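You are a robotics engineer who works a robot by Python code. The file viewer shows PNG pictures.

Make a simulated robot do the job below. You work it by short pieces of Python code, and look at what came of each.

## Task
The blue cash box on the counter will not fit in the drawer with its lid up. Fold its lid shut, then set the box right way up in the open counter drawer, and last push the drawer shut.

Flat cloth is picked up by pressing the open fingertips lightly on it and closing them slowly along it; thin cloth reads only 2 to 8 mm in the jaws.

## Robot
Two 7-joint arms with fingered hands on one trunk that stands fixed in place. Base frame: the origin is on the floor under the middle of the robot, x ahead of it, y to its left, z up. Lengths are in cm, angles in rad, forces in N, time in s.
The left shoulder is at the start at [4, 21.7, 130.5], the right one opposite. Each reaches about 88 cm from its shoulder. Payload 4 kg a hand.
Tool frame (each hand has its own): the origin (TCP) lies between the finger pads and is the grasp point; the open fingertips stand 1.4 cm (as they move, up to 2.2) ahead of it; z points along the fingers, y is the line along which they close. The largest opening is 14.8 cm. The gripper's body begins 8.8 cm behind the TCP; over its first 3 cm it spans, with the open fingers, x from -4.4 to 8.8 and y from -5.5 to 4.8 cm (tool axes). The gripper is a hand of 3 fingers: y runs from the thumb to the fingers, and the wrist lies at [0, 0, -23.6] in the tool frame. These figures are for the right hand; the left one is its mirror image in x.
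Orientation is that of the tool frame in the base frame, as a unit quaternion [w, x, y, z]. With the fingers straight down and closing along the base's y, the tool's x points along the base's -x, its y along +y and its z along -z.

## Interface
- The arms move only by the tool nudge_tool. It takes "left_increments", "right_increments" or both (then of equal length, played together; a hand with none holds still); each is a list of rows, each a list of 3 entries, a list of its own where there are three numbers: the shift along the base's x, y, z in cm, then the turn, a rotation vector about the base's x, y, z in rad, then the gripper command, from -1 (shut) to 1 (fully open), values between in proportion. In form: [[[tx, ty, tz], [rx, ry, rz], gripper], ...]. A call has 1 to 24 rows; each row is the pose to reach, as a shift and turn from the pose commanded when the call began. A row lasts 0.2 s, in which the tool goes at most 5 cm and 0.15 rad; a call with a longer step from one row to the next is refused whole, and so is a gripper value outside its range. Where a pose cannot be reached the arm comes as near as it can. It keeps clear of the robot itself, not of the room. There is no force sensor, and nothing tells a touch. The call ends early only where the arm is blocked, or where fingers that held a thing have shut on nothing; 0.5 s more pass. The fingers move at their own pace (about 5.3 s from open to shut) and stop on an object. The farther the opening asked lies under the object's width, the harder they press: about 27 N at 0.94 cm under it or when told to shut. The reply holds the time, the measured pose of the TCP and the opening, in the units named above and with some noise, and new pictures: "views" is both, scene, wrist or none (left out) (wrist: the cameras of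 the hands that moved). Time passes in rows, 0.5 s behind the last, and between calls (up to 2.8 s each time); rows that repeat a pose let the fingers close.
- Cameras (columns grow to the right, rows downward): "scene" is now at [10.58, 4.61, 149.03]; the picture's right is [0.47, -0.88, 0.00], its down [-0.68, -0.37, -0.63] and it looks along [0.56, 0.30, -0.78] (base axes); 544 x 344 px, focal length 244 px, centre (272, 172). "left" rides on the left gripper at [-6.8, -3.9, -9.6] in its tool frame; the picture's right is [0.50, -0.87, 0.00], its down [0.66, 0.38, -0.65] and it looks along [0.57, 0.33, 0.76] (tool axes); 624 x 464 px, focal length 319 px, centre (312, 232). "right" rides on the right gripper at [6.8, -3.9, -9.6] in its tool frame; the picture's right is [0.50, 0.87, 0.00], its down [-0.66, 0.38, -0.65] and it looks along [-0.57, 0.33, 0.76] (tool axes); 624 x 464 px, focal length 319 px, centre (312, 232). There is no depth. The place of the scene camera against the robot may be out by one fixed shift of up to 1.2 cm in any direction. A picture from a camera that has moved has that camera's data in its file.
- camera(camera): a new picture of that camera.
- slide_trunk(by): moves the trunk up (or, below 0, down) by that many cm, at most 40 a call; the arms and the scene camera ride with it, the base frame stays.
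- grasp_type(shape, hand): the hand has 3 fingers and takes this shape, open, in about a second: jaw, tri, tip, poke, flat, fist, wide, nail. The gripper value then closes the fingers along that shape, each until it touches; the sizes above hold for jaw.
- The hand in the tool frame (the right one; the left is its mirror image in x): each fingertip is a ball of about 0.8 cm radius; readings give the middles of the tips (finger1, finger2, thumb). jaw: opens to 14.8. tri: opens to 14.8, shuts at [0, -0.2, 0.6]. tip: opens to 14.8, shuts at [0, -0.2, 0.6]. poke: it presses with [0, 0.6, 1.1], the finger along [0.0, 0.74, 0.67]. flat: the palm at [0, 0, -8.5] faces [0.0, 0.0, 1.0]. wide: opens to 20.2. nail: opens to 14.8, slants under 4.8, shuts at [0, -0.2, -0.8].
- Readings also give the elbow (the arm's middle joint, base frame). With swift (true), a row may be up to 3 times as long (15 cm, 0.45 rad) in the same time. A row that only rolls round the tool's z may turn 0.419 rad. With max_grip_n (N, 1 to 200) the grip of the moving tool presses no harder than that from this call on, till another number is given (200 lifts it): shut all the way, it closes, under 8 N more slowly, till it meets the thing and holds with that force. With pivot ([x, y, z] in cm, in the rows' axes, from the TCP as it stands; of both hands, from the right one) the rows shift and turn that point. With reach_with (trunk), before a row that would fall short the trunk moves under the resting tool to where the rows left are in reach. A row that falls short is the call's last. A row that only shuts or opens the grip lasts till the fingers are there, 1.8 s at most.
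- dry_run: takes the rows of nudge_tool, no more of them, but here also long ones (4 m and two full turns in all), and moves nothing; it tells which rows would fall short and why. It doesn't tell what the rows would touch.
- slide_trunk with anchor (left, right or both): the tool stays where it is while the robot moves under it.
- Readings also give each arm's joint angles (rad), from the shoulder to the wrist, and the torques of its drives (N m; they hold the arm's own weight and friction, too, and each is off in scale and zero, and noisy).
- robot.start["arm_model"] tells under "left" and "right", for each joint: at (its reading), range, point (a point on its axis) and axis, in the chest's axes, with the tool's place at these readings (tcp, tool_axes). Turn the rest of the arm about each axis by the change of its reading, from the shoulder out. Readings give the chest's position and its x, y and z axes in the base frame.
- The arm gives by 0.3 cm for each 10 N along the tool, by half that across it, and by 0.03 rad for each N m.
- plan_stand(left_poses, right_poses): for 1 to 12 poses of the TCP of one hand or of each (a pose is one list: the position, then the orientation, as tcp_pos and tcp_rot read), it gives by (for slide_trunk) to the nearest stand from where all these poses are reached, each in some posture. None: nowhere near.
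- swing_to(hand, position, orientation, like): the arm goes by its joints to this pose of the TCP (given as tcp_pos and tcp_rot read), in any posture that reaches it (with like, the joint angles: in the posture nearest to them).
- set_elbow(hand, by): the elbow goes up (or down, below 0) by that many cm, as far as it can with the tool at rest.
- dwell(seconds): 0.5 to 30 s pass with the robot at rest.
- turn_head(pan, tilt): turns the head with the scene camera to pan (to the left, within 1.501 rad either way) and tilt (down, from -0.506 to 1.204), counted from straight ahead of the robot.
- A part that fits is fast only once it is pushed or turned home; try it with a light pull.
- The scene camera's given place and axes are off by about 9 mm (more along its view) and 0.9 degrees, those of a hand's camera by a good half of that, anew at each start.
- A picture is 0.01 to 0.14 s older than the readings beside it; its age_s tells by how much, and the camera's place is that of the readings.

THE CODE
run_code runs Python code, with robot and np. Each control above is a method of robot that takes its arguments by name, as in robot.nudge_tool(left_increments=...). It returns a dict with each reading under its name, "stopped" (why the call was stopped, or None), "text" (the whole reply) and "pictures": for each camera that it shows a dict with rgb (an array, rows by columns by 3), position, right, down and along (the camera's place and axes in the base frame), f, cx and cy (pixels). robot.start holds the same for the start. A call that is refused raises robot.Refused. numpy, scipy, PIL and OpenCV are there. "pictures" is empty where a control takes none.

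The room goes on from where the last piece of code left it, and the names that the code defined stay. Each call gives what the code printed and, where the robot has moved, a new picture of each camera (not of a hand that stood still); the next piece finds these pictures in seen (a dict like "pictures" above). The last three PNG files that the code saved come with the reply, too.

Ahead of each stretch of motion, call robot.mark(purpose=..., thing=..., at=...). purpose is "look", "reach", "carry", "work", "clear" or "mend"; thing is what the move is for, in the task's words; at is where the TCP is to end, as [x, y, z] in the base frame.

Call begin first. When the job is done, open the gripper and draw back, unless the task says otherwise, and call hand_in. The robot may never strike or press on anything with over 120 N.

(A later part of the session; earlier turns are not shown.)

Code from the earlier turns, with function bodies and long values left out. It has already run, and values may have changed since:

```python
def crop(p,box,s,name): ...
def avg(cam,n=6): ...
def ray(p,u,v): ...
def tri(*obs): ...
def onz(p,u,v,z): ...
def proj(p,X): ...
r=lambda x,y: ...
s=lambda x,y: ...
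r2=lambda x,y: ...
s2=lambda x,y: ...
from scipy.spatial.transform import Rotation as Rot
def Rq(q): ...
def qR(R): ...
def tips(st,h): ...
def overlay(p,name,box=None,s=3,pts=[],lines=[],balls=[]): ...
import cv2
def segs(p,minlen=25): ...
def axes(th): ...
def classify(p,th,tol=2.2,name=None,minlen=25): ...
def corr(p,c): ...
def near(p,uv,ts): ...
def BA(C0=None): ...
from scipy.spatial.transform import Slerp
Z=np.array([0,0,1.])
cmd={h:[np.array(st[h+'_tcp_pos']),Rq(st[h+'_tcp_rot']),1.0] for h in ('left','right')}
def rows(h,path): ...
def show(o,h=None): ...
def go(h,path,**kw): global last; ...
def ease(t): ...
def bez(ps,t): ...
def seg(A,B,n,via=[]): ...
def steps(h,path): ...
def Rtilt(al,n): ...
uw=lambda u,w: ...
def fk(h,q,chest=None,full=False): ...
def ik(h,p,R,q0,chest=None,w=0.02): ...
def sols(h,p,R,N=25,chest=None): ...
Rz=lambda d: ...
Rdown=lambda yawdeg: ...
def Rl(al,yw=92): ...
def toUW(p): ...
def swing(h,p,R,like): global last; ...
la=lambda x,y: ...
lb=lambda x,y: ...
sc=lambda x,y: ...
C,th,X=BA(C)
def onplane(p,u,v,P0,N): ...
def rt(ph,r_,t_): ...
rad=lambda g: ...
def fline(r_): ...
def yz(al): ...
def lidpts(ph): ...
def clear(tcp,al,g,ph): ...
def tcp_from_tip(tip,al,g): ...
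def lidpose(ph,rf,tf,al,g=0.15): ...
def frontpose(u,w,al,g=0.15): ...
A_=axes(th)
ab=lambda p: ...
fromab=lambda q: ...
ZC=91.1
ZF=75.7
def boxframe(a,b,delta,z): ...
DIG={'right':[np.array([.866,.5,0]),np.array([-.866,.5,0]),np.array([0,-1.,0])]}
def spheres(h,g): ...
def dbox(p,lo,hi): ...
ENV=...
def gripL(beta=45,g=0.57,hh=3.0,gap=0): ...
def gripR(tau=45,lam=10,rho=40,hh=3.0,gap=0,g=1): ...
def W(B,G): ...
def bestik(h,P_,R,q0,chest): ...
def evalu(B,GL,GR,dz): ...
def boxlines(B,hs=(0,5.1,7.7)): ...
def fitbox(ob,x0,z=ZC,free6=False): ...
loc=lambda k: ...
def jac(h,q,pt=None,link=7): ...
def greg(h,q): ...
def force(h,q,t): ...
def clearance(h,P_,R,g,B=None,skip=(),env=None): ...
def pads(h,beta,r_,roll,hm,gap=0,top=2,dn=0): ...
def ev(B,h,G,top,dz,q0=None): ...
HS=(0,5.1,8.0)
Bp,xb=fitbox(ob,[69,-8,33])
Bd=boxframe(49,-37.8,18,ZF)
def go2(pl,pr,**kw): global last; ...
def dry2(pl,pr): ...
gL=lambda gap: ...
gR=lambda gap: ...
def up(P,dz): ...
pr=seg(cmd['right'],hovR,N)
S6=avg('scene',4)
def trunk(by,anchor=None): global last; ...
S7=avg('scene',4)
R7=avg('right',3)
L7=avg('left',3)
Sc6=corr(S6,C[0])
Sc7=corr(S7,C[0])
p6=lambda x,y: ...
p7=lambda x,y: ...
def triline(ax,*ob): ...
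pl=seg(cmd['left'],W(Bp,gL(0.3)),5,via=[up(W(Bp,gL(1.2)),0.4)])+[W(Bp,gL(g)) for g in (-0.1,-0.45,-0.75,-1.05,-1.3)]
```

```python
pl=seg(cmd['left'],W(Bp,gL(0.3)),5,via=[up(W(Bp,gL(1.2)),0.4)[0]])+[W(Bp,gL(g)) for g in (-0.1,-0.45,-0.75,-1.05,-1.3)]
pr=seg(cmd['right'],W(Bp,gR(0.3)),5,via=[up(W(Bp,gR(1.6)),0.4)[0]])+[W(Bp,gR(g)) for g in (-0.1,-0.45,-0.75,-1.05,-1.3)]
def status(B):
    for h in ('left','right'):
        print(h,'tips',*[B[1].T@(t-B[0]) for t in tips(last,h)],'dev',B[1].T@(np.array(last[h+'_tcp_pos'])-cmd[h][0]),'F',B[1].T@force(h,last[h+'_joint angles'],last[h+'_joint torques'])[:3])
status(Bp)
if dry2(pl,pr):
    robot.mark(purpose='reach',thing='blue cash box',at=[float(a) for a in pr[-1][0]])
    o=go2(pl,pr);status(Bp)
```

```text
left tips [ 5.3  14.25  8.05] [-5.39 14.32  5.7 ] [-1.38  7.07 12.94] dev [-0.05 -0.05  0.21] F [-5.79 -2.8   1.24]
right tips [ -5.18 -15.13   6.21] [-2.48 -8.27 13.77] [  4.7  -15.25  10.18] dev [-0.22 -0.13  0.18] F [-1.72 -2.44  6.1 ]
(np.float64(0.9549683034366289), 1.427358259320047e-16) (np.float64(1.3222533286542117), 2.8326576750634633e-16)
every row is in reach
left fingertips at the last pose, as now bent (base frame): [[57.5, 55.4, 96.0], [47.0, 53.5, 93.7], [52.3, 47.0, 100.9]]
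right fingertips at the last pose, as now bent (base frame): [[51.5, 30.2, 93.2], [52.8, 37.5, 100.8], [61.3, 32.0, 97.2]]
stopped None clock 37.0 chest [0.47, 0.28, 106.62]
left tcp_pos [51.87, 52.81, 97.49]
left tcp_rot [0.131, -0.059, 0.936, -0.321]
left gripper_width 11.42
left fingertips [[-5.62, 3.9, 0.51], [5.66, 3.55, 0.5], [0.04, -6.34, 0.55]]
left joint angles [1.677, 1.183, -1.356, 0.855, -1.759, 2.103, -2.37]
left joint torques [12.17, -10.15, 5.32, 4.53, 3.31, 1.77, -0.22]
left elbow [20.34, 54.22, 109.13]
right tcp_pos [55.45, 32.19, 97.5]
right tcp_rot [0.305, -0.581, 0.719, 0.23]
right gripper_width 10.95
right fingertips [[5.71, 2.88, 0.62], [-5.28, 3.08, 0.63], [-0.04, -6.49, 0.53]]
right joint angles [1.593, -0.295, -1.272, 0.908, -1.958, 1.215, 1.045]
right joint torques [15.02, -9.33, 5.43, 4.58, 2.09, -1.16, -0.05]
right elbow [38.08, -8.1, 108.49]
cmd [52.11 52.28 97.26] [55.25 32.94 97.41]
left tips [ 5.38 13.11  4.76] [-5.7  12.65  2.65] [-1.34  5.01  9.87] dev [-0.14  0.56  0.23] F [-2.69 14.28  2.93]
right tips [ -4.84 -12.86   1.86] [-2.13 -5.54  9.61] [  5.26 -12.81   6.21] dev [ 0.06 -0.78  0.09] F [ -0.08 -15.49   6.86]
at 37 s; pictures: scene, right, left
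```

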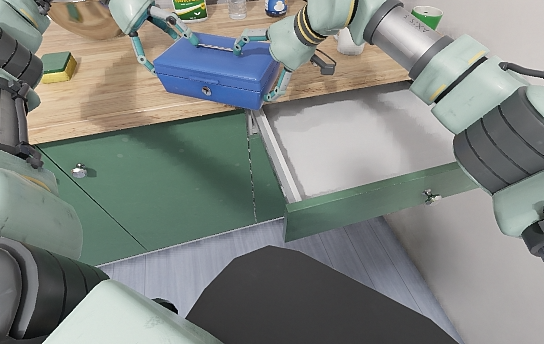

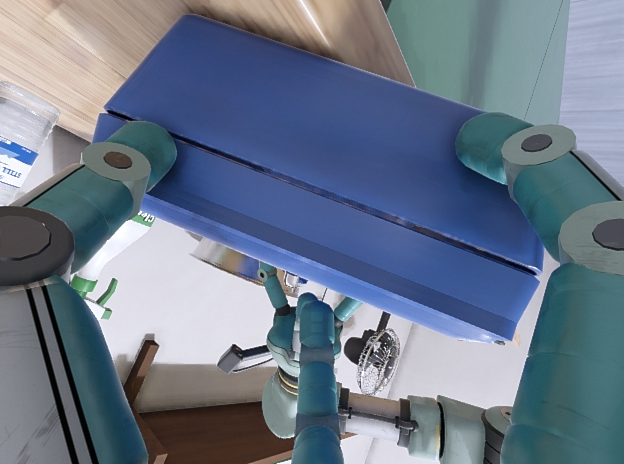

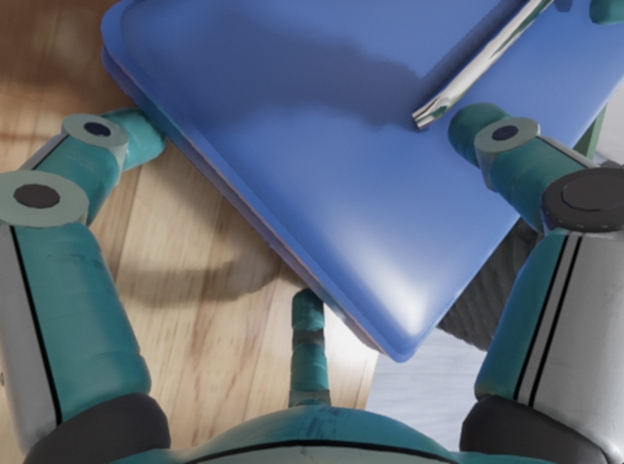

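```python
Rg=seen['right'];Lg=seen['left']
def Bup(B,dz): return (B[0]+Z*dz,B[1])
sq=[(-1.55,0),(-1.8,0),(-1.95,0.1),(-2.0,0.5),(-2.0,1.1),(-2.0,1.8),(-2.0,2.5),(-2.0,3.0)]
pl=[W(Bup(Bp,z),gL(g)) for g,z in sq];pr=[W(Bup(Bp,z),gR(g)) for g,z in sq]
if dry2(pl,pr):
    robot.mark(purpose='carry',thing='blue cash box',at=[float(a) for a in W(Bd,gR(-2))[0]])
    o=go2(pl,pr);Bl=Bup(Bp,3);status(Bl)
    S8=avg('scene',3);R8=avg('right',3);L8=avg('left',3)
    overlay(corr(S8,C[0]),'a.png',box=(110,0,340,130),s=5,lines=boxlines(Bl,HS))
```

```text
(np.float64(0.7000000000000028), 0.0) (np.float64(0.700000000000017), 1.230872569927413e-16)
every row is in reach
left fingertips at the last pose, as now bent (base frame): [[57.8, 55.4, 98.6], [47.0, 53.1, 96.5], [52.4, 46.3, 103.9]]
right fingertips at the last pose, as now bent (base frame): [[51.5, 30.6, 96.0], [52.7, 38.2, 103.8], [61.4, 32.6, 100.2]]
stopped None clock 39.2 chest [0.58, 0.43, 106.58]
left tcp_pos [51.95, 52.91, 99.64]
left tcp_rot [0.13, -0.069, 0.938, -0.314]
left gripper_width 11.36
left fingertips [[-5.59, 3.55, 0.55], [5.61, 3.1, 0.62], [0.04, -6.34, 0.55]]
left joint angles [1.754, 1.173, -1.374, 0.855, -1.817, 2.155, -2.344]
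left joint torques [16.79, -19.8, 8.45, 8.03, 6.78, 3.97, -0.63]
left elbow [20.54, 54.37, 110.51]
right tcp_pos [55.84, 32.45, 100.15]
right tcp_rot [0.303, -0.576, 0.726, 0.224]
right gripper_width 10.44
right fingertips [[6.3, 2.56, 0.43], [-4.51, 2.62, 0.73], [-0.07, -6.71, 0.55]]
right joint angles [1.66, -0.323, -1.258, 0.841, -1.932, 1.258, 1.023]
right joint torques [18.04, -15.1, 9.1, 7.7, 3.6, -2.87, -0.2]
right elbow [37.54, -7.36, 110.59]
cmd [ 52.23  51.59 100.26] [ 55.12  33.63 100.41]
left tips [ 5.35 13.03  4.08] [-5.64 12.25  2.06] [-1.12  5.04  8.96] dev [-0.04  1.34 -0.62] F [-6.18 25.36 -7.84]
right tips [ -4.4  -13.29   1.29] [-1.36 -5.94  8.61] [  5.86 -12.8    5.86] dev [ 0.49 -1.29 -0.26] F [  0.3  -26.41   0.56]
at 39 s; pictures: scene, right, left, a.png
```

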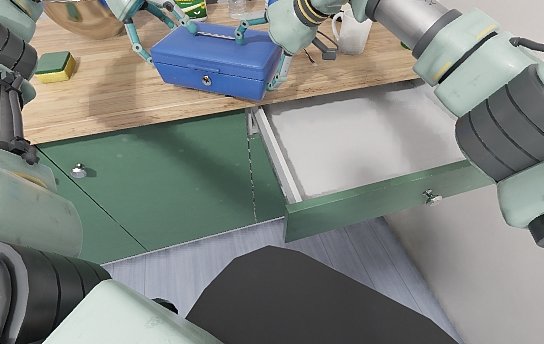

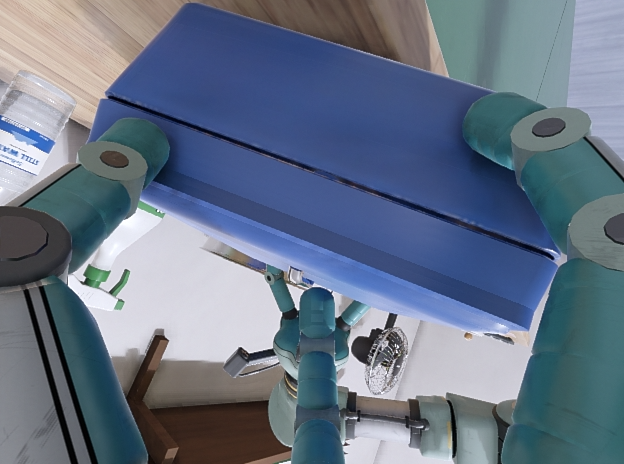

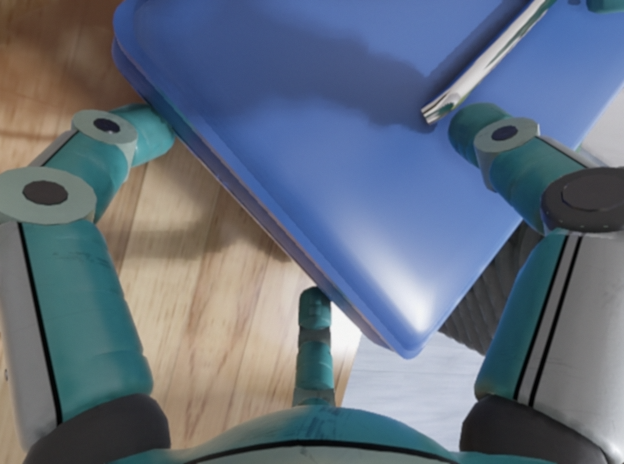

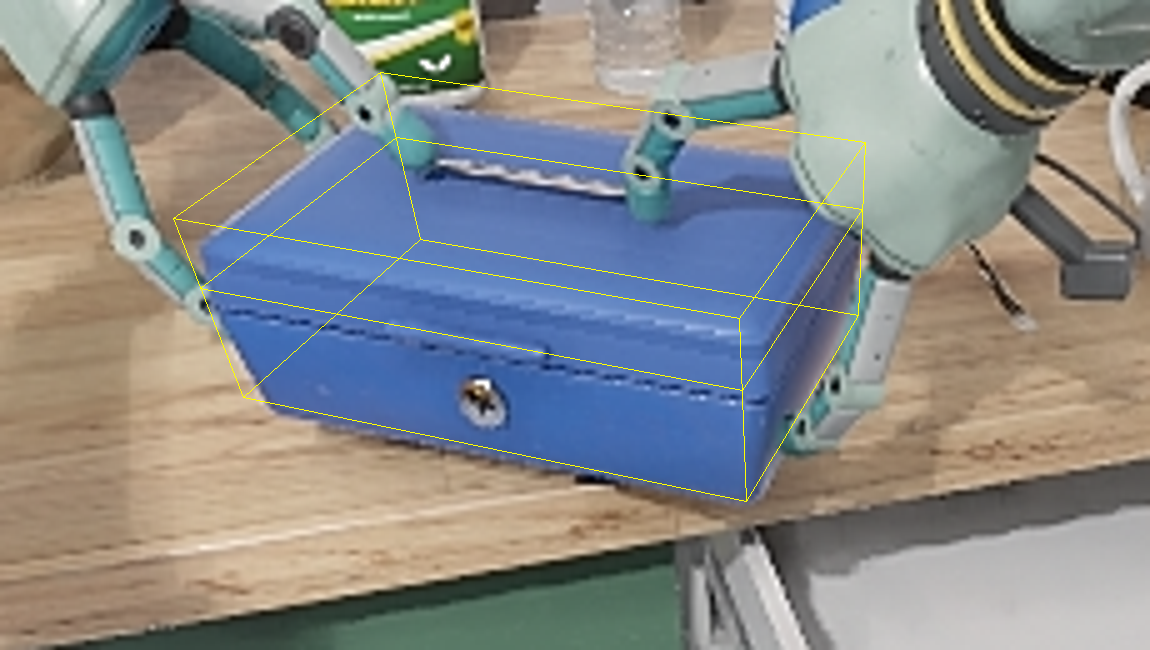

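```python
def flow(a,b,box):
    f=lambda p:cv2.cvtColor(p['rgb'],cv2.COLOR_RGB2GRAY)[box[1]:box[3],box[0]:box[2]].astype(np.float32)
    w=np.eye(2,3,dtype=np.float32)
    try: return cv2.findTransformECC(f(a),f(b),w,cv2.MOTION_TRANSLATION)[1][:,2]
    except Exception as e: return None
print(flow(R8,seen['right'],(90,0,260,130)),flow(L8,seen['left'],(410,30,500,135)))
Sc8=corr(S8,C[0]);Rc8=corr(R8,C[1]);Lc8=corr(L8,C[2]);Rc7=corr(R7,C[1]);Lc7=corr(L7,C[2])
bl=lambda p:Bp[1].T@(p-Bp[0])
wallR=lambda u,v:bl(onplane(Rc7,u,v,Bp[0]-11.8*Bp[1][:,1],Bp[1][:,1]))
FE={'seamRear':wallR(177,54),'handleL':bl(onz(Lc7,403,106,99.5)),'lidFL':bl(onz(Lc7,394,305,98.8)),'lidBL':bl(onz(Lc7,170,40,98.8)),'lock':bl(onplane(Sc7,516/2.5,229/2.5,Bp[0]-8.5*Bp[1][:,0],Bp[1][:,0])),'handleR':bl(onplane(Rc7,318,214,Bp[0]-5.3*Bp[1][:,1],Bp[1][:,1]))}
print(FE)
ob=[(Rc8,(107,95),FE['seamRear']),(Rc8,(297,273),FE['handleR']),(Lc8,(425,117),FE['handleL']),(Lc8,(409,357),FE['lidFL']),(Lc8,(112,20),FE['lidBL']),(Sc8,(110+483/5,403/5),FE['lock'])]
Bh,xh=fitbox(ob,[68.7,-8.3,33,93,0,0],free6=True)
rel=lambda B,P:(B[1].T@(P[0]-B[0]),B[1].T@P[1])
BOXrel=rel(Bl,Bh)+(0,)
ACT={h:rel(Bl,(np.array(last[h+'_tcp_pos']),Rq(last[h+'_tcp_rot'])))+(cmd[h][2],) for h in ('left','right')}
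def boxclear(B):
    P_=W(B,BOXrel);out={}
    pts=[np.array([x,y,z]) for z in (0,4,8.2) for x,y in [(a,b) for a in (-8.2,8.2) for b in np.linspace(-12.2,12.2,9)]+[(a,b) for b in (-12.2,12.2) for a in np.linspace(-8.2,8.2,5)]+[(-9.4,-3.4),(-9.4,3.4)]]
    for k,v in ENV.items():
        d=min(dbox(ab(P_[0]+P_[1]@q),*v) for q in pts)
        if d<5: out[k]=round(float(d),1)
    return out
for a,b,dl in [(48.8,-37.8,19),(48.8,-37.8,16),(48.3,-37.8,14)]:
    print(a,b,dl)
    for z in (90,84,80,ZF+.8):
        B=boxframe(a,b,dl,z);print('  ',z,boxclear(B),[clearance(h,*W(B,ACT[h])) for h in ACT])
    Bs=[boxframe(58,-22,26,95.5),boxframe(a,b,dl,93),boxframe(a,b,dl,85),boxframe(a,b,dl,ZF)]
    P_=W(Bs[-1],gR(1));print('reach at release',np.linalg.norm(P_[0]-23.6*P_[1][:,2]-np.array([4.1,-21.6,106.5])))
    print(robot.dry_run(left_increments=rows('left',[W(B,gL(-2)) for B in Bs]+[W(Bs[-1],gL(0.5))]),right_increments=rows('right',[W(B,gR(-2)) for B in Bs]+[W(Bs[-1],gR(0.8))]))['text'][:330])
```

```text
[0. 0.] [-0.01  0.01]
{'seamRear': array([  8.1 , -11.8 ,   4.97]), 'handleL': array([-0.45,  5.38,  8.4 ]), 'lidFL': array([-8.23, 11.7 ,  7.7 ]), 'lidBL': array([ 7.11, 11.92,  7.7 ]), 'lock': array([-8.5 , -0.01,  2.71]), 'handleR': array([-0.46, -5.3 ,  8.3 ])}
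box [69.28 -8.59 33.39 93.48 -0.    0.  ] res [ 0.4  0.2 -0.9 -1.5  2.8 -2.1 -2.7  1.1  0.2  1.  -0.5 -0.5]
48.8 -37.8 19
   90 {'counter': 1.5} [{'counter': (4.7, 'd0j5')}, {}]
   84 {'counter': 1.5, 'dfront': 4.3} [{'counter': (3.0, 'd0j4')}, {'dfront': (3.5, 'd0j2')}]
   80 {'counter': 1.5, 'dfront': 4.3, 'dfloor': 3.6} [{'counter': (2.9, 'd0j2'), 'dleft': (3.0, 'd1j2')}, {'dfront': (2.6, 'd0j2')}]
   76.5 {'counter': 3.7, 'dfront': 4.3, 'dfloor': 0.1} [{'counter': (3.6, 'd0j2'), 'dleft': (1.9, 'd1j1'), 'dfloor': (2.0, 'd1j5')}, {'dfront': (2.3, 'palm'), 'dfloor': (1.8, 'd0j5')}]
reach at release 62.96253230019982
every row is in reach
left fingertips at the last pose, as now bent (base frame): [[60.1, 22.7, 80.4], [50.3, 17.6, 78.3], [57.3, 12.9, 85.5]]
right fingertips at the last pose, as now bent (base frame): [[63.3, -7.6, 77.2], [62.6, 0.1, 84.8], [72.2, -2.6, 81.9]]
48.8 -37.8 16
   90 {'counter': 2.0} [{}, {}]
   84 {'counter': 2.0, 'dfront': 4.8} [{'counter': (3.7, 'd0j4')}, {'dfront': (4.0, 'd0j2')}]
   80 {'counter': 2.0, 'dfront': 4.8, 'dfloor': 3.6} [{'counter': (3.7, 'd0j2'), 'dleft': (3.1, 'd1j2')}, {'dfront': (3.3, 'd0j2')}]
   76.5 {'counter': 3.9, 'dfront': 4.8, 'dfloor': 0.1} [{'counter': (4.2, 'cam'), 'dleft': (1.9, 'd1j1'), 'dfloor': (2.0, 'd1j5')}, {'dfront': (2.9, 'palm'), 'dfloor': (1.8, 'd0j5')}]
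reach at release 64.4246224916933
every row is in reach
left fingertips at the last pose, as now bent (base frame): [[59.3, 22.6, 80.4], [49.9, 17.0, 78.3], [57.1, 12.7, 85.5]]
right fingertips at the last pose, as now bent (base frame): [[64.1, -7.5, 77.2], [63.0, 0.1, 84.8], [72.7, -2.0, 81.9]]
48.3 -37.8 14
   90 {'counter': 2.9} [{}, {}]
   84 {'counter': 2.9, 'dfront': 4.7} [{'counter': (4.6, 'd0j4')}, {'dfront': (4.0, 'd0j2')}]
   80 {'counter': 2.8, 'dfront': 4.7, 'dfloor': 3.6} [{'counter': (4.7, 'd0j2'), 'dleft': (3.1, 'd1j2')}, {'dfront': (3.3, 'd0j2')}]
   76.5 {'counter': 4.4, 'dfront': 4.7, 'dfloor': 0.1} [{'dleft': (2.0, 'd1j1'), 'dfloor': (2.0, 'd1j5')}, {'dfront': (2.9, 'palm'), 'dfloor': (1.8, 'd0j5')}]
reach at release 65.03204428816883
every row is in reach
left fingertips at the last pose, as now bent (base frame): [[58.5, 22.2, 80.4], [49.2, 16.3, 78.3], [56.6, 12.2, 85.5]]
right fingertips at the last pose, as now bent (base frame): [[64.2, -7.7, 77.2], [62.9, -0.1, 84.8], [72.7, -1.9, 81.9]]
at 39 s; pictures: scene
```

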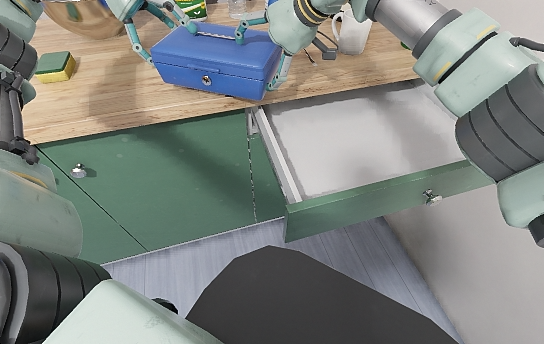

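```python
TG=(48.2,-37.6,16.5)
N=22;Bs=[]
for i in range(N):
    t=min(1,ease((i+1)/N));q=bez([[xb[0],xb[1],xb[2],ZC+3],[63,-13,31,97],[TG[0],TG[1]+1,TG[2],98],[*TG,90.5]],t);Bs.append(boxframe(*q))
    if i%2: print(q,boxclear(Bs[-1]),[clearance(h,*W(Bs[-1],ACT[h])) for h in ACT])
pl=[W(B,gL(-2)) for B in Bs];pr=[W(B,gR(-2)) for B in Bs]
mn=min(min(boxclear(B).values(),default=9) for B in Bs);print(mn)
if dry2(pl,pr) and mn>1.8:
    robot.mark(purpose='carry',thing='blue cash box',at=[float(a) for a in W(boxframe(*TG,ZF),gR(-2))[0]])
    o=go2(pl,pr);Bl2=Bs[-1];status(Bl2)
    S9=avg('scene',3);R9=avg('right',3);L9=avg('left',3)
    print(flow(R8,R9,(90,0,260,130)),flow(L8,L9,(410,30,500,135)))
    overlay(corr(S9,C[0]),'a.png',box=(200,0,544,250),s=3.5,lines=boxlines(W(Bl2,BOXrel),HS))
```

```text
[67.85 -9.06 34.05 94.5 ] {'counter': 2.7} [{'counter': (4.6, 'd1j5')}, {}]
[ 66.3  -10.72  32.9   95.05] {'counter': 3.3} [{}, {}]
[ 64.03 -13.5   31.05  95.64] {'counter': 3.9} [{}, {}]
[ 61.15 -17.35  28.58  96.09] {'counter': 4.3} [{}, {}]
[ 57.93 -21.94  25.69  96.26] {'counter': 4.5} [{}, {}]
[ 54.76 -26.69  22.76  96.03] {'counter': 4.2} [{}, {}]
[ 52.02 -30.97  20.18  95.33] {'counter': 3.5} [{}, {}]
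[ 50.   -34.26  18.25  94.21] {'counter': 2.5} [{}, {}]
[ 48.8  -36.33  17.09  92.85] {'counter': 2.1} [{}, {}]
[ 48.3  -37.31  16.59  91.5 ] {'counter': 2.4} [{}, {}]
[ 48.2 -37.6  16.5  90.5] {'counter': 2.5} [{}, {}]
2.1
(np.float64(2.9517297801792757), 0.025923962577741468) (np.float64(2.888841428750603), 0.02592396257774144)
every row is in reach
left fingertips at the last pose, as now bent (base frame): [[60.1, 20.2, 95.2], [50.6, 14.6, 93.1], [57.7, 10.3, 100.3]]
right fingertips at the last pose, as now bent (base frame): [[62.0, -5.3, 92.0], [61.0, 2.3, 99.6], [70.7, 0.1, 96.7]]
stopped None clock 44.2 chest [0.87, 0.14, 106.59]
left tcp_pos [55.56, 15.96, 96.26]
left tcp_rot [0.175, -0.217, 0.915, -0.293]
left gripper_width 11.11
left fingertips [[-5.48, 3.16, 0.58], [5.54, 3.13, 0.64], [0.04, -6.34, 0.55]]
left joint angles [1.487, 0.895, -1.175, 1.965, -2.096, 1.445, -0.449]
left joint torques [20.0, -13.29, 11.35, 2.37, 0.26, -5.59, -0.75]
left elbow [29.18, 48.36, 105.57]
right tcp_pos [65.16, -2.51, 96.65]
right tcp_rot [-0.268, 0.679, -0.629, -0.267]
right gripper_width 10.98
right fingertips [[6.28, 2.41, 0.49], [-4.9, 2.79, 0.69], [0.01, -6.93, 0.53]]
right joint angles [1.588, 0.3, -1.279, 0.826, -1.6, 1.702, -0.063]
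right joint torques [19.91, -17.74, 7.93, 9.65, 6.92, 3.0, -0.4]
right elbow [39.63, -29.85, 108.1]
cmd [55.88 15.25 96.66] [64.22 -0.92 96.81]
left tips [ 5.3  12.12  4.44] [-5.5  11.68  2.29] [-1.    4.49  9.21] dev [ 0.06  0.77 -0.4 ] F [ 0.01 30.82 -7.12]
right tips [ -4.67 -13.81   1.34] [-1.8  -6.18  9.01] [  5.58 -13.59   5.96] dev [ 0.06 -1.85 -0.16] F [ -0.75 -27.06   1.18]
[-12.09   7.5 ] [4.97 4.47]
at 44 s; pictures: scene, right, left, a.png
```

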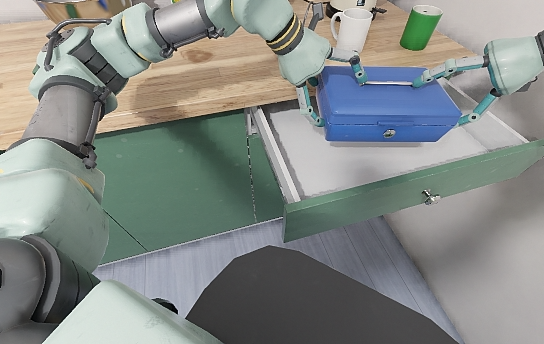

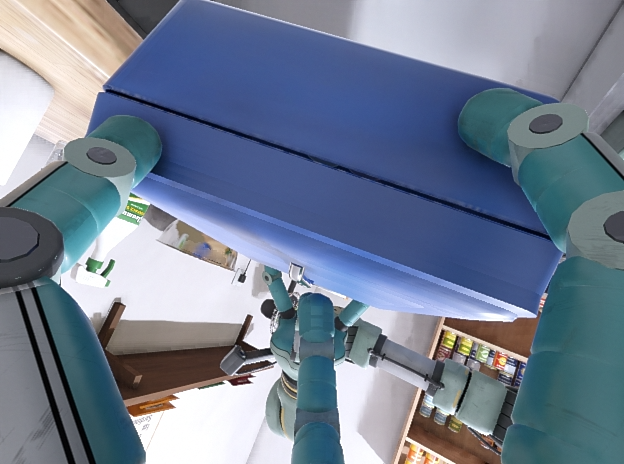

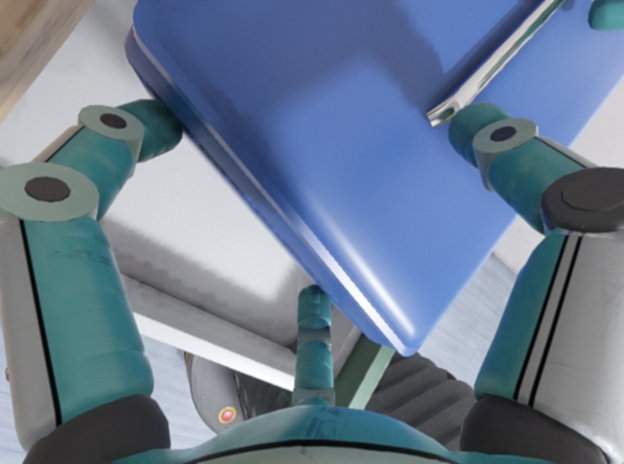

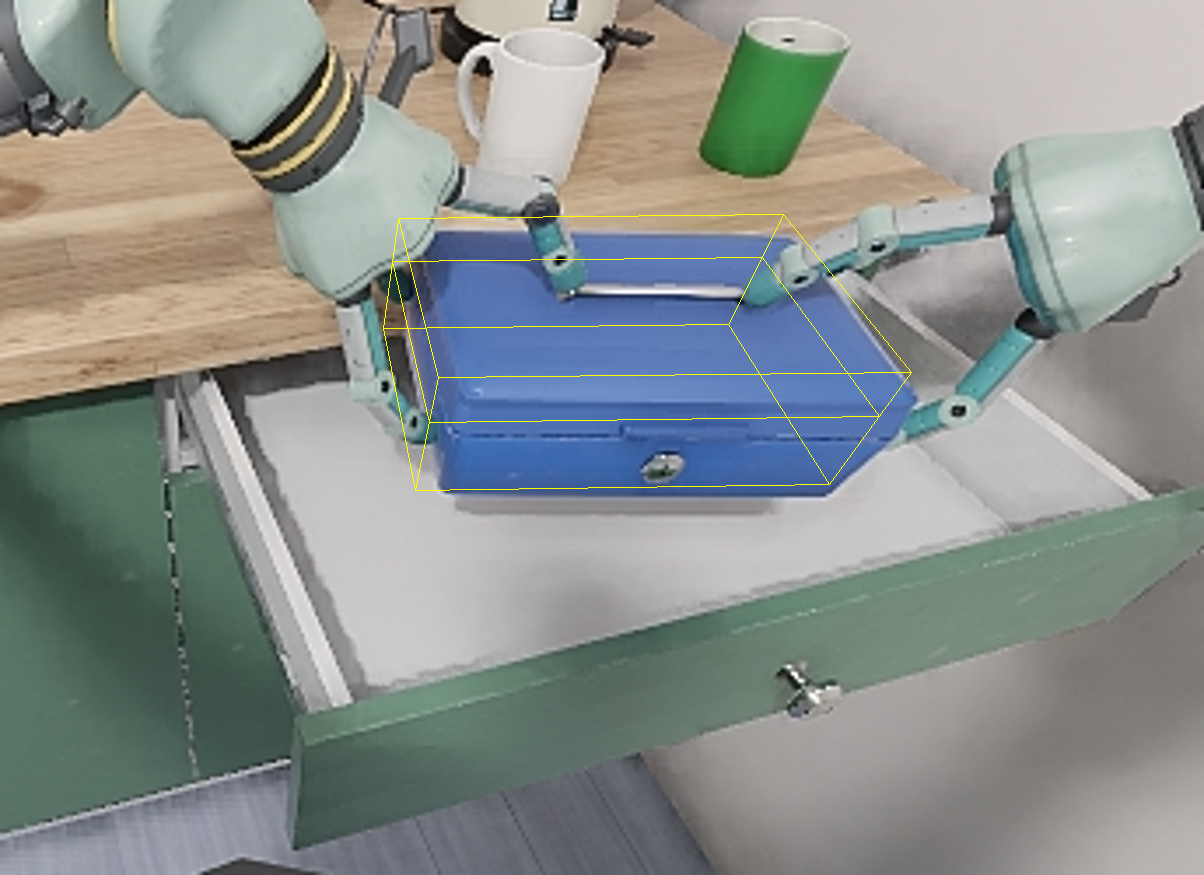

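```python
ACT={h:rel(Bl2,(np.array(last[h+'_tcp_pos']),Rq(last[h+'_tcp_rot'])))+(cmd[h][2],) for h in ('left','right')}
zs=[90,89,87.6,86,84.3,82.6,81,79.6,78.5,77.7,77.1,76.6,76.2,75.9,75.6]
Bs=[boxframe(*TG,z) for z in zs]
for B in Bs[3::3]+Bs[-1:]: print(B[0][2],[clearance(h,*W(B,ACT[h])) for h in ACT])
pl=[W(B,gL(-2)) for B in Bs];pr=[W(B,gR(-2)) for B in Bs]
if dry2(pl,pr):
    robot.mark(purpose='carry',thing='blue cash box',at=[float(a) for a in pr[-1][0]])
    o=go2(pl,pr);Bl3=Bs[-1];status(Bl3)
    S10=avg('scene',3);R10=avg('right',3);L10=avg('left',3)
    crop(S10,(200,0,544,250),3.5,'a.png')
```

```text
86.0 [{'counter': (4.3, 'd0j4')}, {'dfront': (4.2, 'd0j4')}]
81.0 [{'counter': (4.2, 'd0j2'), 'dleft': (4.1, 'd1j2')}, {'dfront': (2.0, 'd0j2')}]
77.7 [{'counter': (4.3, 'd0j2'), 'dleft': (2.6, 'd1j2'), 'dfloor': (3.5, 'd1j5')}, {'dfront': (1.8, 'd0j0'), 'dfloor': (3.1, 'd0j5')}]
76.2 [{'counter': (4.6, 'cam'), 'dleft': (2.2, 'd1j1'), 'dfloor': (2.0, 'd1j5')}, {'dfront': (1.6, 'palm'), 'dfloor': (1.6, 'd0j5')}]
75.6 [{'counter': (4.3, 'cam'), 'dleft': (2.0, 'd1j1'), 'dfloor': (1.4, 'd1j5')}, {'dfront': (1.4, 'palm'), 'dfloor': (1.0, 'd0j5')}]
(np.float64(1.7000000000000028), 0.0) (np.float64(1.700000000000017), 7.043528293813928e-16)
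every row is in reach
left fingertips at the last pose, as now bent (base frame): [[60.1, 19.9, 80.5], [50.7, 14.7, 78.2], [57.7, 10.3, 85.4]]
right fingertips at the last pose, as now bent (base frame): [[62.2, -5.3, 77.1], [60.8, 2.6, 85.0], [70.9, 0.1, 81.8]]
stopped None clock 47.8 chest [0.32, 0.19, 106.41]
left tcp_pos [55.38, 16.28, 82.06]
left tcp_rot [0.181, -0.217, 0.914, -0.292]
left gripper_width 11.05
left fingertips [[-5.53, 3.09, 0.65], [5.48, 2.95, 0.53], [0.04, -6.34, 0.55]]
left joint angles [1.189, 0.915, -1.255, 1.972, -2.274, 1.157, -0.365]
left joint torques [16.1, -12.93, 7.82, 5.14, 0.53, -4.51, -0.68]
left elbow [27.23, 48.67, 98.34]
right tcp_pos [64.99, -2.39, 82.62]
right tcp_rot [-0.275, 0.687, -0.62, -0.26]
right gripper_width 10.89
right fingertips [[6.07, 2.54, 0.44], [-5.08, 3.01, 0.63], [-0.08, -7.03, 0.4]]
right joint angles [1.361, 0.293, -1.281, 0.813, -1.597, 1.508, -0.157]
right joint torques [8.31, -15.16, 1.37, 8.54, 3.93, 2.95, 0.23]
right elbow [39.23, -29.68, 100.13]
cmd [55.88 15.25 81.76] [64.22 -0.92 81.91]
left tips [ 5.35 12.41  5.2 ] [-5.45 11.95  3.13] [-1.02  4.86  9.91] dev [0.05 1.14 0.3 ] F [-0.56 33.82  4.85]
right tips [ -4.69 -13.57   2.33] [-2.21 -5.81  9.95] [  5.6  -13.37   7.18] dev [-0.03 -1.66  0.71] F [  3.16 -25.7   16.5 ]
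at 48 s; pictures: scene, right, left, a.png
```

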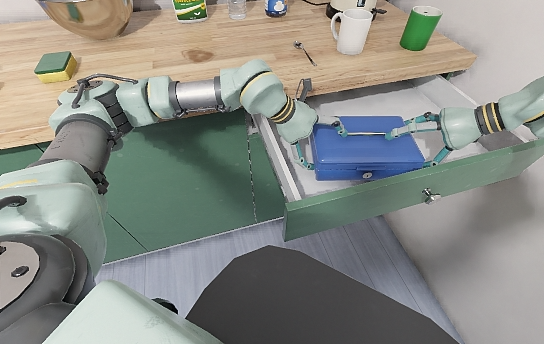

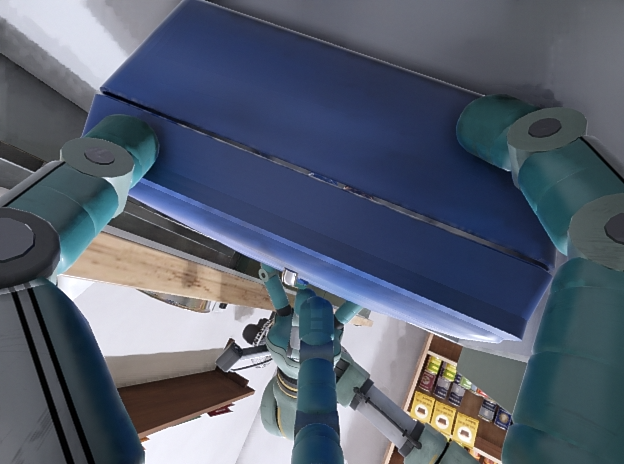

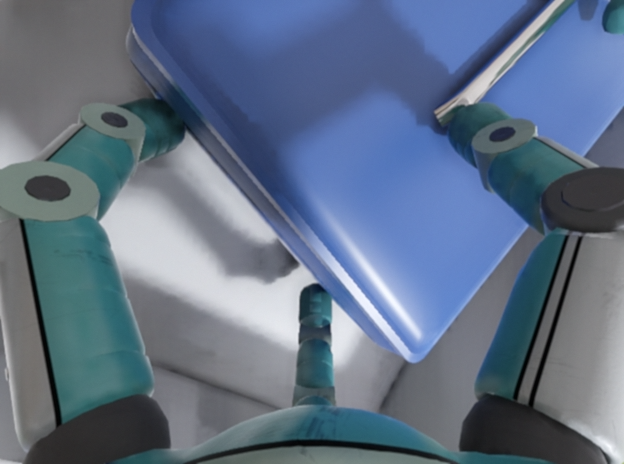

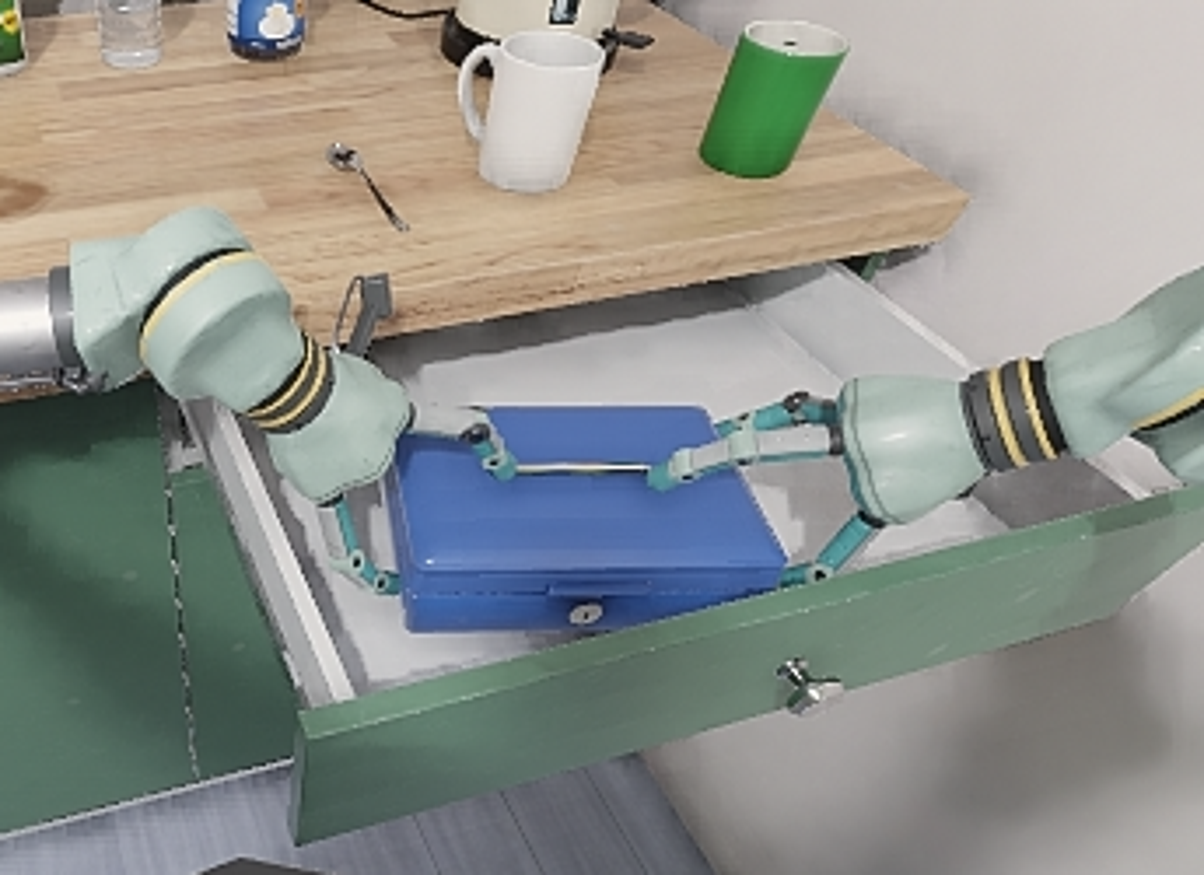

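```python
Bf=boxframe(*TG,76.0);Bbox=(Bf[0]+Bf[1]@np.array([0.1,-0.6,0]),Bf[1])
def pushpose(a,b=-36.5,z=80.2,tilt=32):
    t=np.radians(tilt);zz=fromab([np.cos(t),0,-np.sin(t)]);d=fromab([-np.sin(t),0,-np.cos(t)]);D=DIG['right'][0]
    R=np.stack([d,np.cross(zz,d),zz],1)@np.stack([D,np.cross(Z,D),Z],1).T
    return (fromab([a-0.8,b,z])+d*3.1-0.6*zz,R,cmd['right'][2])
rel_l=[W(boxframe(*TG,z),gL(g)) for g,z in [(-1.5,75.8),(-0.9,76.0),(-0.3,76.15),(0.3,76.4)]]
rel_r=[W(boxframe(*TG,z),gR(g)) for g,z in [(-1.3,75.8),(-0.4,76.0),(0.5,76.15),(1.3,76.4)]]
upl=[W(boxframe(*TG,z),gL(g)) for g,z in [(0.7,77.5),(1,79.5),(1.3,82),(1.8,85),(2.6,88)]]
upr=[W(boxframe(*TG,z),gR(g)) for g,z in [(1.6,77.5),(1.7,79.5),(1.7,82),(1.5,85),(1.2,88)]]
endL=(W(boxframe(*TG,98),gL(12))[0]-A_[0]*6,upl[-1][1],upl[-1][2]);endR=pushpose(27.5)
def flowseg(A,B,via,n,r0=0):
    sl=Slerp([0,1],Rot.from_matrix([A[1],B[1]]));out=[]
    for i in range(n):
        u=(i+1)/n;t=u+0.5*u*u*(1-u);out.append((bez([A[0]]+via+[B[0]],t),sl(min(1,ease(u))).as_matrix(),B[2]))
    return out
pl=rel_l+upl+flowseg(upl[-1],endL,[upl[-1][0]+Z*10+Bf[1][:,1]*3],15)
pr=rel_r+upr+flowseg(upr[-1],endR,[upr[-1][0]+Z*10-A_[0]*4,fromab([19,-38,103])],15)
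ENV['knob']=([29,-48,78],[32,-44.4,81.5])
for a,b in zip(pl,pr): print(ab(b[0]),clearance('left',*a,Bbox),clearance('right',*b,Bbox))
ok=dry2(pl,pr)
print(robot.dry_run(right_increments=rows('right',pr[1::2]+[pushpose(a) for a in (32,38,44,50,56,62,66,68)]))['text'])
q=np.array(last['right_joint angles'])
for P_ in pr[9::4]+[pushpose(a) for a in (27.5,45,67)]:
    q,e=bestik('right',P_[0],P_[1],q,np.array(last['chest position']));print(q,round(e,2),fk('right',q,last['chest position'],True)[2][3])
```

```text
[ 44.51 -46.78  82.11] {'counter': (4.7, 'cam'), 'dleft': (2.2, 'd1j1'), 'dfloor': (1.8, 'd1j5'), 'box': (-0.9, 'd0j5')} {'dfront': (1.8, 'palm'), 'dfloor': (1.3, 'd0j5'), 'knob': (4.6, 'd0j2'), 'box': (-1.9, 'd2j5')}
[ 44.25 -47.65  82.31] {'counter': (4.6, 'd0j2'), 'dleft': (1.7, 'd1j1'), 'dfloor': (2.0, 'd1j5'), 'box': (-0.3, 'd1j5')} {'dfront': (1.7, 'palm'), 'dfloor': (1.5, 'd0j5'), 'knob': (4.8, 'd0j2'), 'box': (-1.0, 'd2j5')}
[ 44.   -48.51  82.46] {'counter': (4.4, 'd0j2'), 'dleft': (1.3, 'd1j1'), 'dfloor': (2.2, 'd1j5'), 'box': (0.3, 'd1j5')} {'dfront': (1.5, 'palm'), 'dfloor': (1.6, 'd0j5'), 'box': (-0.1, 'd2j5')}
[ 43.77 -49.28  82.71] {'counter': (4.1, 'd0j2'), 'dleft': (0.9, 'd1j2'), 'dfloor': (2.4, 'd1j5'), 'box': (0.9, 'd1j5')} {'dfront': (1.4, 'd0j0'), 'dfloor': (1.9, 'd0j5'), 'box': (0.7, 'd2j5')}
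[ 43.68 -49.56  83.81] {'counter': (3.7, 'd0j2'), 'dleft': (0.6, 'd1j2'), 'dfloor': (3.5, 'd1j5'), 'box': (1.3, 'd0j5')} {'dfront': (1.5, 'd0j0'), 'dfloor': (3.0, 'd0j5'), 'box': (1.0, 'd2j5')}
[ 43.66 -49.66  85.81] {'counter': (3.5, 'd0j2'), 'dleft': (1.6, 'd1j2'), 'box': (1.6, 'd1j5')} {'dfront': (1.6, 'd0j2'), 'box': (1.1, 'd0j5')}
[ 43.66 -49.66  88.31] {'counter': (3.4, 'd0j2'), 'dleft': (3.0, 'd1j4'), 'box': (1.9, 'd1j5')} {'dfront': (1.7, 'd0j2'), 'box': (1.1, 'd0j5')}
[ 43.71 -49.47  91.31] {'counter': (3.4, 'd0j4'), 'box': (3.8, 'd1j5')} {'dfront': (3.4, 'd0j3'), 'box': (2.5, 'd0j5')}
[ 43.8  -49.18  94.31] {'counter': (4.2, 'd0j5')} {}
[ 42.75 -49.03  96.2 ] {'counter': (4.7, 'd0j5')} {}
[ 41.22 -48.57  97.83] {} {}
[ 39.29 -47.83  99.08] {} {}
[ 37.05 -46.83  99.87] {} {}
[ 34.63 -45.64 100.13] {} {}
[ 32.19 -44.32  99.81] {} {}
[ 29.86 -42.96  98.9 ] {} {}
[ 27.78 -41.62  97.4 ] {} {}
[ 26.07 -40.36  95.36] {} {}
[ 24.79 -39.26  92.84] {} {}
[ 23.99 -38.33  89.95] {} {}
[ 23.64 -37.6   86.84] {} {}
[ 23.69 -37.06  83.67] {} {'knob': (4.8, 'd2j5')}
[ 24.03 -36.71  80.62] {} {'dfront': (4.8, 'd2j5'), 'knob': (3.0, 'd2j5')}
[ 24.55 -36.5   77.89] {} {'dfront': (4.4, 'd2j5'), 'knob': (2.6, 'd2j5')}
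(np.float64(3.1048349392520045), 4.195904426531795e-17) (np.float64(3.216278513110106), 0.06290584282298307)
right hand would fall short: row 24 (row 24: joint 5 at its end (1 is at the shoulder); short by 1.4 cm and 0.017 rad; another posture of the arm reaches the last pose; with reach_with the robot looks for a place from which the rows are in reach)
left fingertips at the last pose, as now bent (base frame): [[49.2, 27.9, 102.9], [39.7, 22.7, 100.7], [46.8, 18.3, 107.8]]
right fingertips at the last pose, as now bent (base frame): [[41.5, -11.3, 72.2], [40.8, -3.4, 80.2], [48.9, -11.2, 80.8]]
right hand would fall short: row 12, 13, 14, 15, 16, 17, 18, 19, 20 (row 12: joint 5 at its end (1 is at the shoulder); short by 1.2 cm and 0.017 rad; the last pose is in reach with the trunk moved by -15.0 cm; with reach_with the robot looks for a place from which the rows are in reach)
right fingertips at the last pose, as now bent (base frame): [[70.1, 17.3, 72.2], [69.4, 25.3, 80.2], [77.5, 17.4, 80.8]]
[ 1.59  0.29 -1.3   0.73 -1.57  1.76 -0.21] 0.0 [ 39.68 -29.5  107.9 ]
[ 1.49  0.66 -1.11  1.54 -1.68  1.49  0.42] 0.0 [ 34.43 -41.92 105.4 ]
[ 1.22  0.93 -0.97  2.22 -2.03  1.24  1.01] 0.0 [ 26.76 -49.58  99.96]
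[ 0.54  0.83 -0.7   2.48 -2.74  1.32  1.1 ] 0.0 [ 19.34 -47.28  85.29]
[ 0.22  0.61 -0.48  2.4  -2.86  1.34  0.8 ] 0.41 [ 13.1  -41.42  77.02]
[ 0.87  0.47 -1.14  1.9  -2.86  1.04  1.3 ] 1.0 [ 30.6  -35.67  85.65]
[ 1.25 -0.11 -1.51  0.79 -2.27  0.49  1.25] 0.0 [ 38.11 -14.58  95.46]
at 48 s; pictures: scene
```

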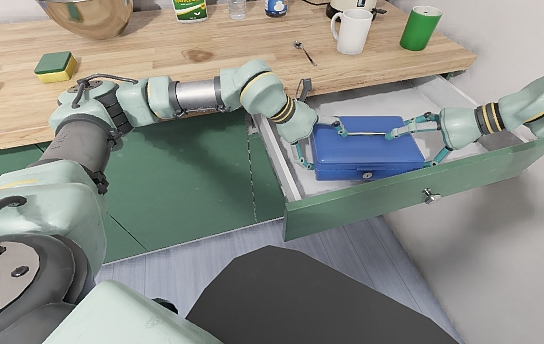

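```python
for b,t0,t1 in [(-36.5,52,37),(-36.5,46,36),(-37,56,38),(-46.2,50,32)]:
    P_=[pushpose(a,b,80.5,np.interp(a,[32,66],[t0,t1])) for a in (27.5,32,38,44,50,56,62,66,68)]
    print(b,t0,t1,robot.dry_run(right_increments=rows('right',pr[1:16:2]+P_))['text'].split('\n')[0])
    q=np.array([1.22,.93,-.97,2.22,-2.03,1.24,1.01])
    for p in P_[::2]:
        q,e=bestik('right',p[0],p[1],q,np.array(last['chest position']));print('   ',q,round(e,2),fk('right',q,last['chest position'],True)[2][3])
    print(clearance('right',*pushpose(67,b,80.5,t1),env={'counter':([62.5,-85,86.5],[125,200,ZC])}))
```

```text
-36.5 52 37 every row is in reach
    [ 1.3   0.84 -1.6   2.4  -2.74  1.29  1.6 ] 0.0 [ 29.49 -46.88  99.16]
    [ 1.49  0.58 -1.81  2.1  -2.67  1.06  1.8 ] 0.0 [ 35.9  -39.24 103.18]
    [ 1.53  0.31 -1.89  1.7  -2.58  0.8   1.89] 0.0 [ 39.46 -30.19 104.04]
    [ 1.37  0.04 -1.67  1.13 -2.36  0.66  1.5 ] 0.0 [ 39.69 -20.28  98.74]
    [ 1.32 -0.19 -1.57  0.64 -2.01  0.56  1.03] 0.0 [ 38.04 -11.68  97.72]
{'counter': (1.3, 'd1j2')}
-36.5 46 36 every row is in reach
    [ 0.95  0.86 -1.26  2.42 -2.85  1.36  1.41] 0.0 [ 25.63 -47.47  92.13]
    [ 1.26  0.63 -1.58  2.13 -2.8   1.15  1.65] 0.0 [ 33.67 -40.73  96.78]
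    [ 1.4   0.35 -1.73  1.72 -2.69  0.87  1.8 ] 0.0 [ 38.56 -31.55  99.85]
    [ 1.4   0.04 -1.76  1.15 -2.38  0.58  1.64] 0.0 [ 39.89 -20.38  99.69]
    [ 1.31 -0.19 -1.58  0.65 -2.02  0.53  1.06] 0.0 [ 38.08 -11.97  97.53]
{'counter': (1.4, 'd1j2')}
-37 56 38 every row is in reach
    [ 1.49  0.81 -1.79  2.37 -2.63  1.22  1.68] 0.0 [ 31.15 -46.02 103.62]
    [ 1.63  0.54 -1.95  2.07 -2.55  0.97  1.86] 0.0 [ 36.73 -37.95 107.24]
    [ 1.62  0.28 -1.99  1.67 -2.47  0.72  1.93] 0.0 [ 39.78 -29.13 106.9 ]
    [ 1.38  0.04 -1.67  1.11 -2.3   0.68  1.44] 0.0 [ 39.77 -20.12  99.14]
    [ 1.33 -0.21 -1.56  0.6  -1.95  0.58  0.96] 0.0 [ 38.   -11.28  98.03]
{'counter': (1.2, 'd1j2')}
-46.2 50 32 right hand would fall short: row 17 (row 17: the arm is stretched; short by 1.0 cm and 0.0 rad; the last pose is in reach with the trunk moved by -5.0 cm; with reach_with the robot looks for a place from which the rows are in reach)
    [ 1.25  0.99 -1.5   2.16 -2.41  1.01  1.28] 0.0 [ 25.28 -50.65  99.62]
    [ 1.42  0.73 -1.7   1.89 -2.39  0.84  1.45] 0.0 [ 32.76 -43.73 101.58]
    [ 1.36  0.45 -1.64  1.49 -2.32  0.68  1.39] 0.0 [ 37.36 -34.73  99.2 ]
    [ 1.29  0.09 -1.51  0.86 -1.93  0.51  0.91] 0.0 [ 39.16 -21.93  96.5 ]
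    [ 1.3  -0.24 -1.46  0.19 -1.24  0.51  0.1 ] 1.39 [37.46 -9.97 97.59]
{'counter': (1.8, 'd2j2')}
at 48 s; pictures: scene
```

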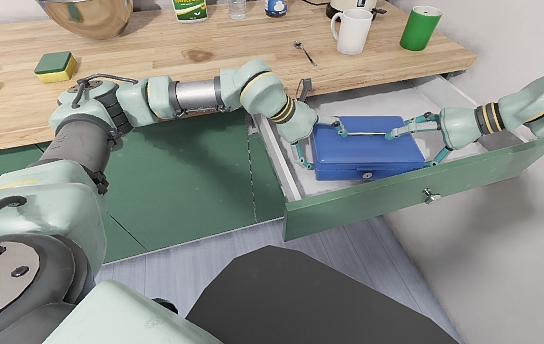

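```python
PP=lambda a:pushpose(a,-36,80.0,np.interp(a,[34,64],[52,36]))
rel_l=[W(boxframe(*TG,z),gL(g)) for g,z in [(-1.55,75.8),(-1.05,76.0),(-0.55,76.2),(-0.1,76.6)]]
upl=[W(boxframe(*TG,z),gL(g)) for g,z in [(0.2,77.8),(0.6,79.8),(1.1,82.2),(1.8,85),(2.6,88)]]
endR=PP(29)
pl=rel_l+upl+flowseg(upl[-1],endL,[upl[-1][0]+Z*10+Bf[1][:,1]*3],15)
pr=rel_r+upr+flowseg(upr[-1],endR,[upr[-1][0]+Z*8-A_[0]*4,fromab([20,-38,101])],15)
cl=[clearance('right',*b,Bbox) for b in pr[9:]];print(cl)
if dry2(pl,pr) and min(v[0] for c in cl for v in c.values())>1.5:
    robot.mark(purpose='clear',thing='blue cash box',at=[float(a) for a in pr[8][0]])
    o=go2(pl[:9],pr[:9])
    if not o['stopped']:
        robot.mark(purpose='reach',thing='counter drawer',at=[float(a) for a in pr[-1][0]])
        o=go2(pl[9:],pr[9:])
    S11=avg('scene',3);R11=avg('right',3);L11=avg('left',3)
    overlay(corr(S11,C[0]),'a.png',box=(200,0,544,250),s=3.5,lines=boxlines(Bbox,HS))
```

```text
[{}, {}, {}, {}, {}, {}, {}, {}, {}, {}, {'dfront': (4.4, 'd2j5')}, {'dfront': (3.5, 'd2j5')}, {'dfront': (3.5, 'd2j5'), 'knob': (3.7, 'd2j5')}, {'dfront': (3.3, 'd2j5'), 'knob': (2.4, 'd2j5')}, {'dfront': (2.9, 'd2j5'), 'knob': (2.2, 'd2j4')}]
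(np.float64(3.1048349392520045), 4.195904426531795e-17) (np.float64(3.0149626863362675), 0.05399277394290425)
every row is in reach
left fingertips at the last pose, as now bent (base frame): [[49.2, 27.9, 102.9], [39.7, 22.7, 100.7], [46.8, 18.3, 107.8]]
right fingertips at the last pose, as now bent (base frame): [[40.4, -11.7, 74.3], [41.5, -2.0, 80.0], [49.7, -9.7, 80.5]]
stopped None clock 50.9 chest [0.56, 0.18, 106.32]
left tcp_pos [53.59, 19.38, 94.18]
left tcp_rot [0.178, -0.194, 0.914, -0.307]
left gripper_width 10.96
left fingertips [[-5.57, 3.16, 0.63], [5.52, 3.21, 0.62], [0.04, -6.34, 0.55]]
left joint angles [1.41, 1.021, -1.155, 2.016, -2.021, 1.342, -0.538]
left joint torques [13.53, 1.5, 6.29, -1.0, 0.07, -0.51, -0.12]
left elbow [25.56, 50.97, 104.21]
right tcp_pos [65.59, -3.83, 94.51]
right tcp_rot [-0.265, 0.689, -0.612, -0.284]
right gripper_width 10.58
right fingertips [[5.31, 3.06, 0.5], [-5.3, 3.13, 0.61], [0.04, -6.02, 0.58]]
right joint angles [1.578, 0.265, -1.321, 0.67, -1.559, 1.775, -0.258]
right joint torques [18.57, -0.1, 3.71, 1.22, 0.84, 0.24, 0.16]
right elbow [40.12, -28.29, 107.71]
cmd [53.68 19.29 94.16] [65.75 -3.73 94.31]
stopped None clock 55.2 chest [0.4, 0.07, 106.27]
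left tcp_pos [45.03, 23.27, 104.25]
left tcp_rot [0.178, -0.194, 0.915, -0.306]
left gripper_width 10.96
left fingertips [[-5.57, 3.16, 0.63], [5.52, 3.21, 0.62], [0.04, -6.34, 0.55]]
left joint angles [1.616, 1.196, -1.03, 2.168, -1.829, 1.578, -0.572]
left joint torques [10.72, -1.47, 4.92, -2.41, -0.03, -0.44, -0.08]
left elbow [19.77, 54.55, 108.76]
right tcp_pos [43.32, -7.54, 78.74]
right tcp_rot [0.323, -0.576, 0.749, 0.042]
right gripper_width 10.58
right fingertips [[5.31, 3.06, 0.5], [-5.3, 3.13, 0.61], [0.04, -6.02, 0.58]]
right joint angles [1.129, 0.787, -1.398, 2.395, -2.784, 1.45, 1.456]
right joint torques [10.13, 1.2, 4.69, 1.54, -0.08, -0.26, 0.07]
right elbow [29.36, -45.41, 95.11]
cmd [ 44.95  23.3  104.16] [43.42 -7.45 78.56]
at 55 s; pictures: scene, right, left, a.png
```

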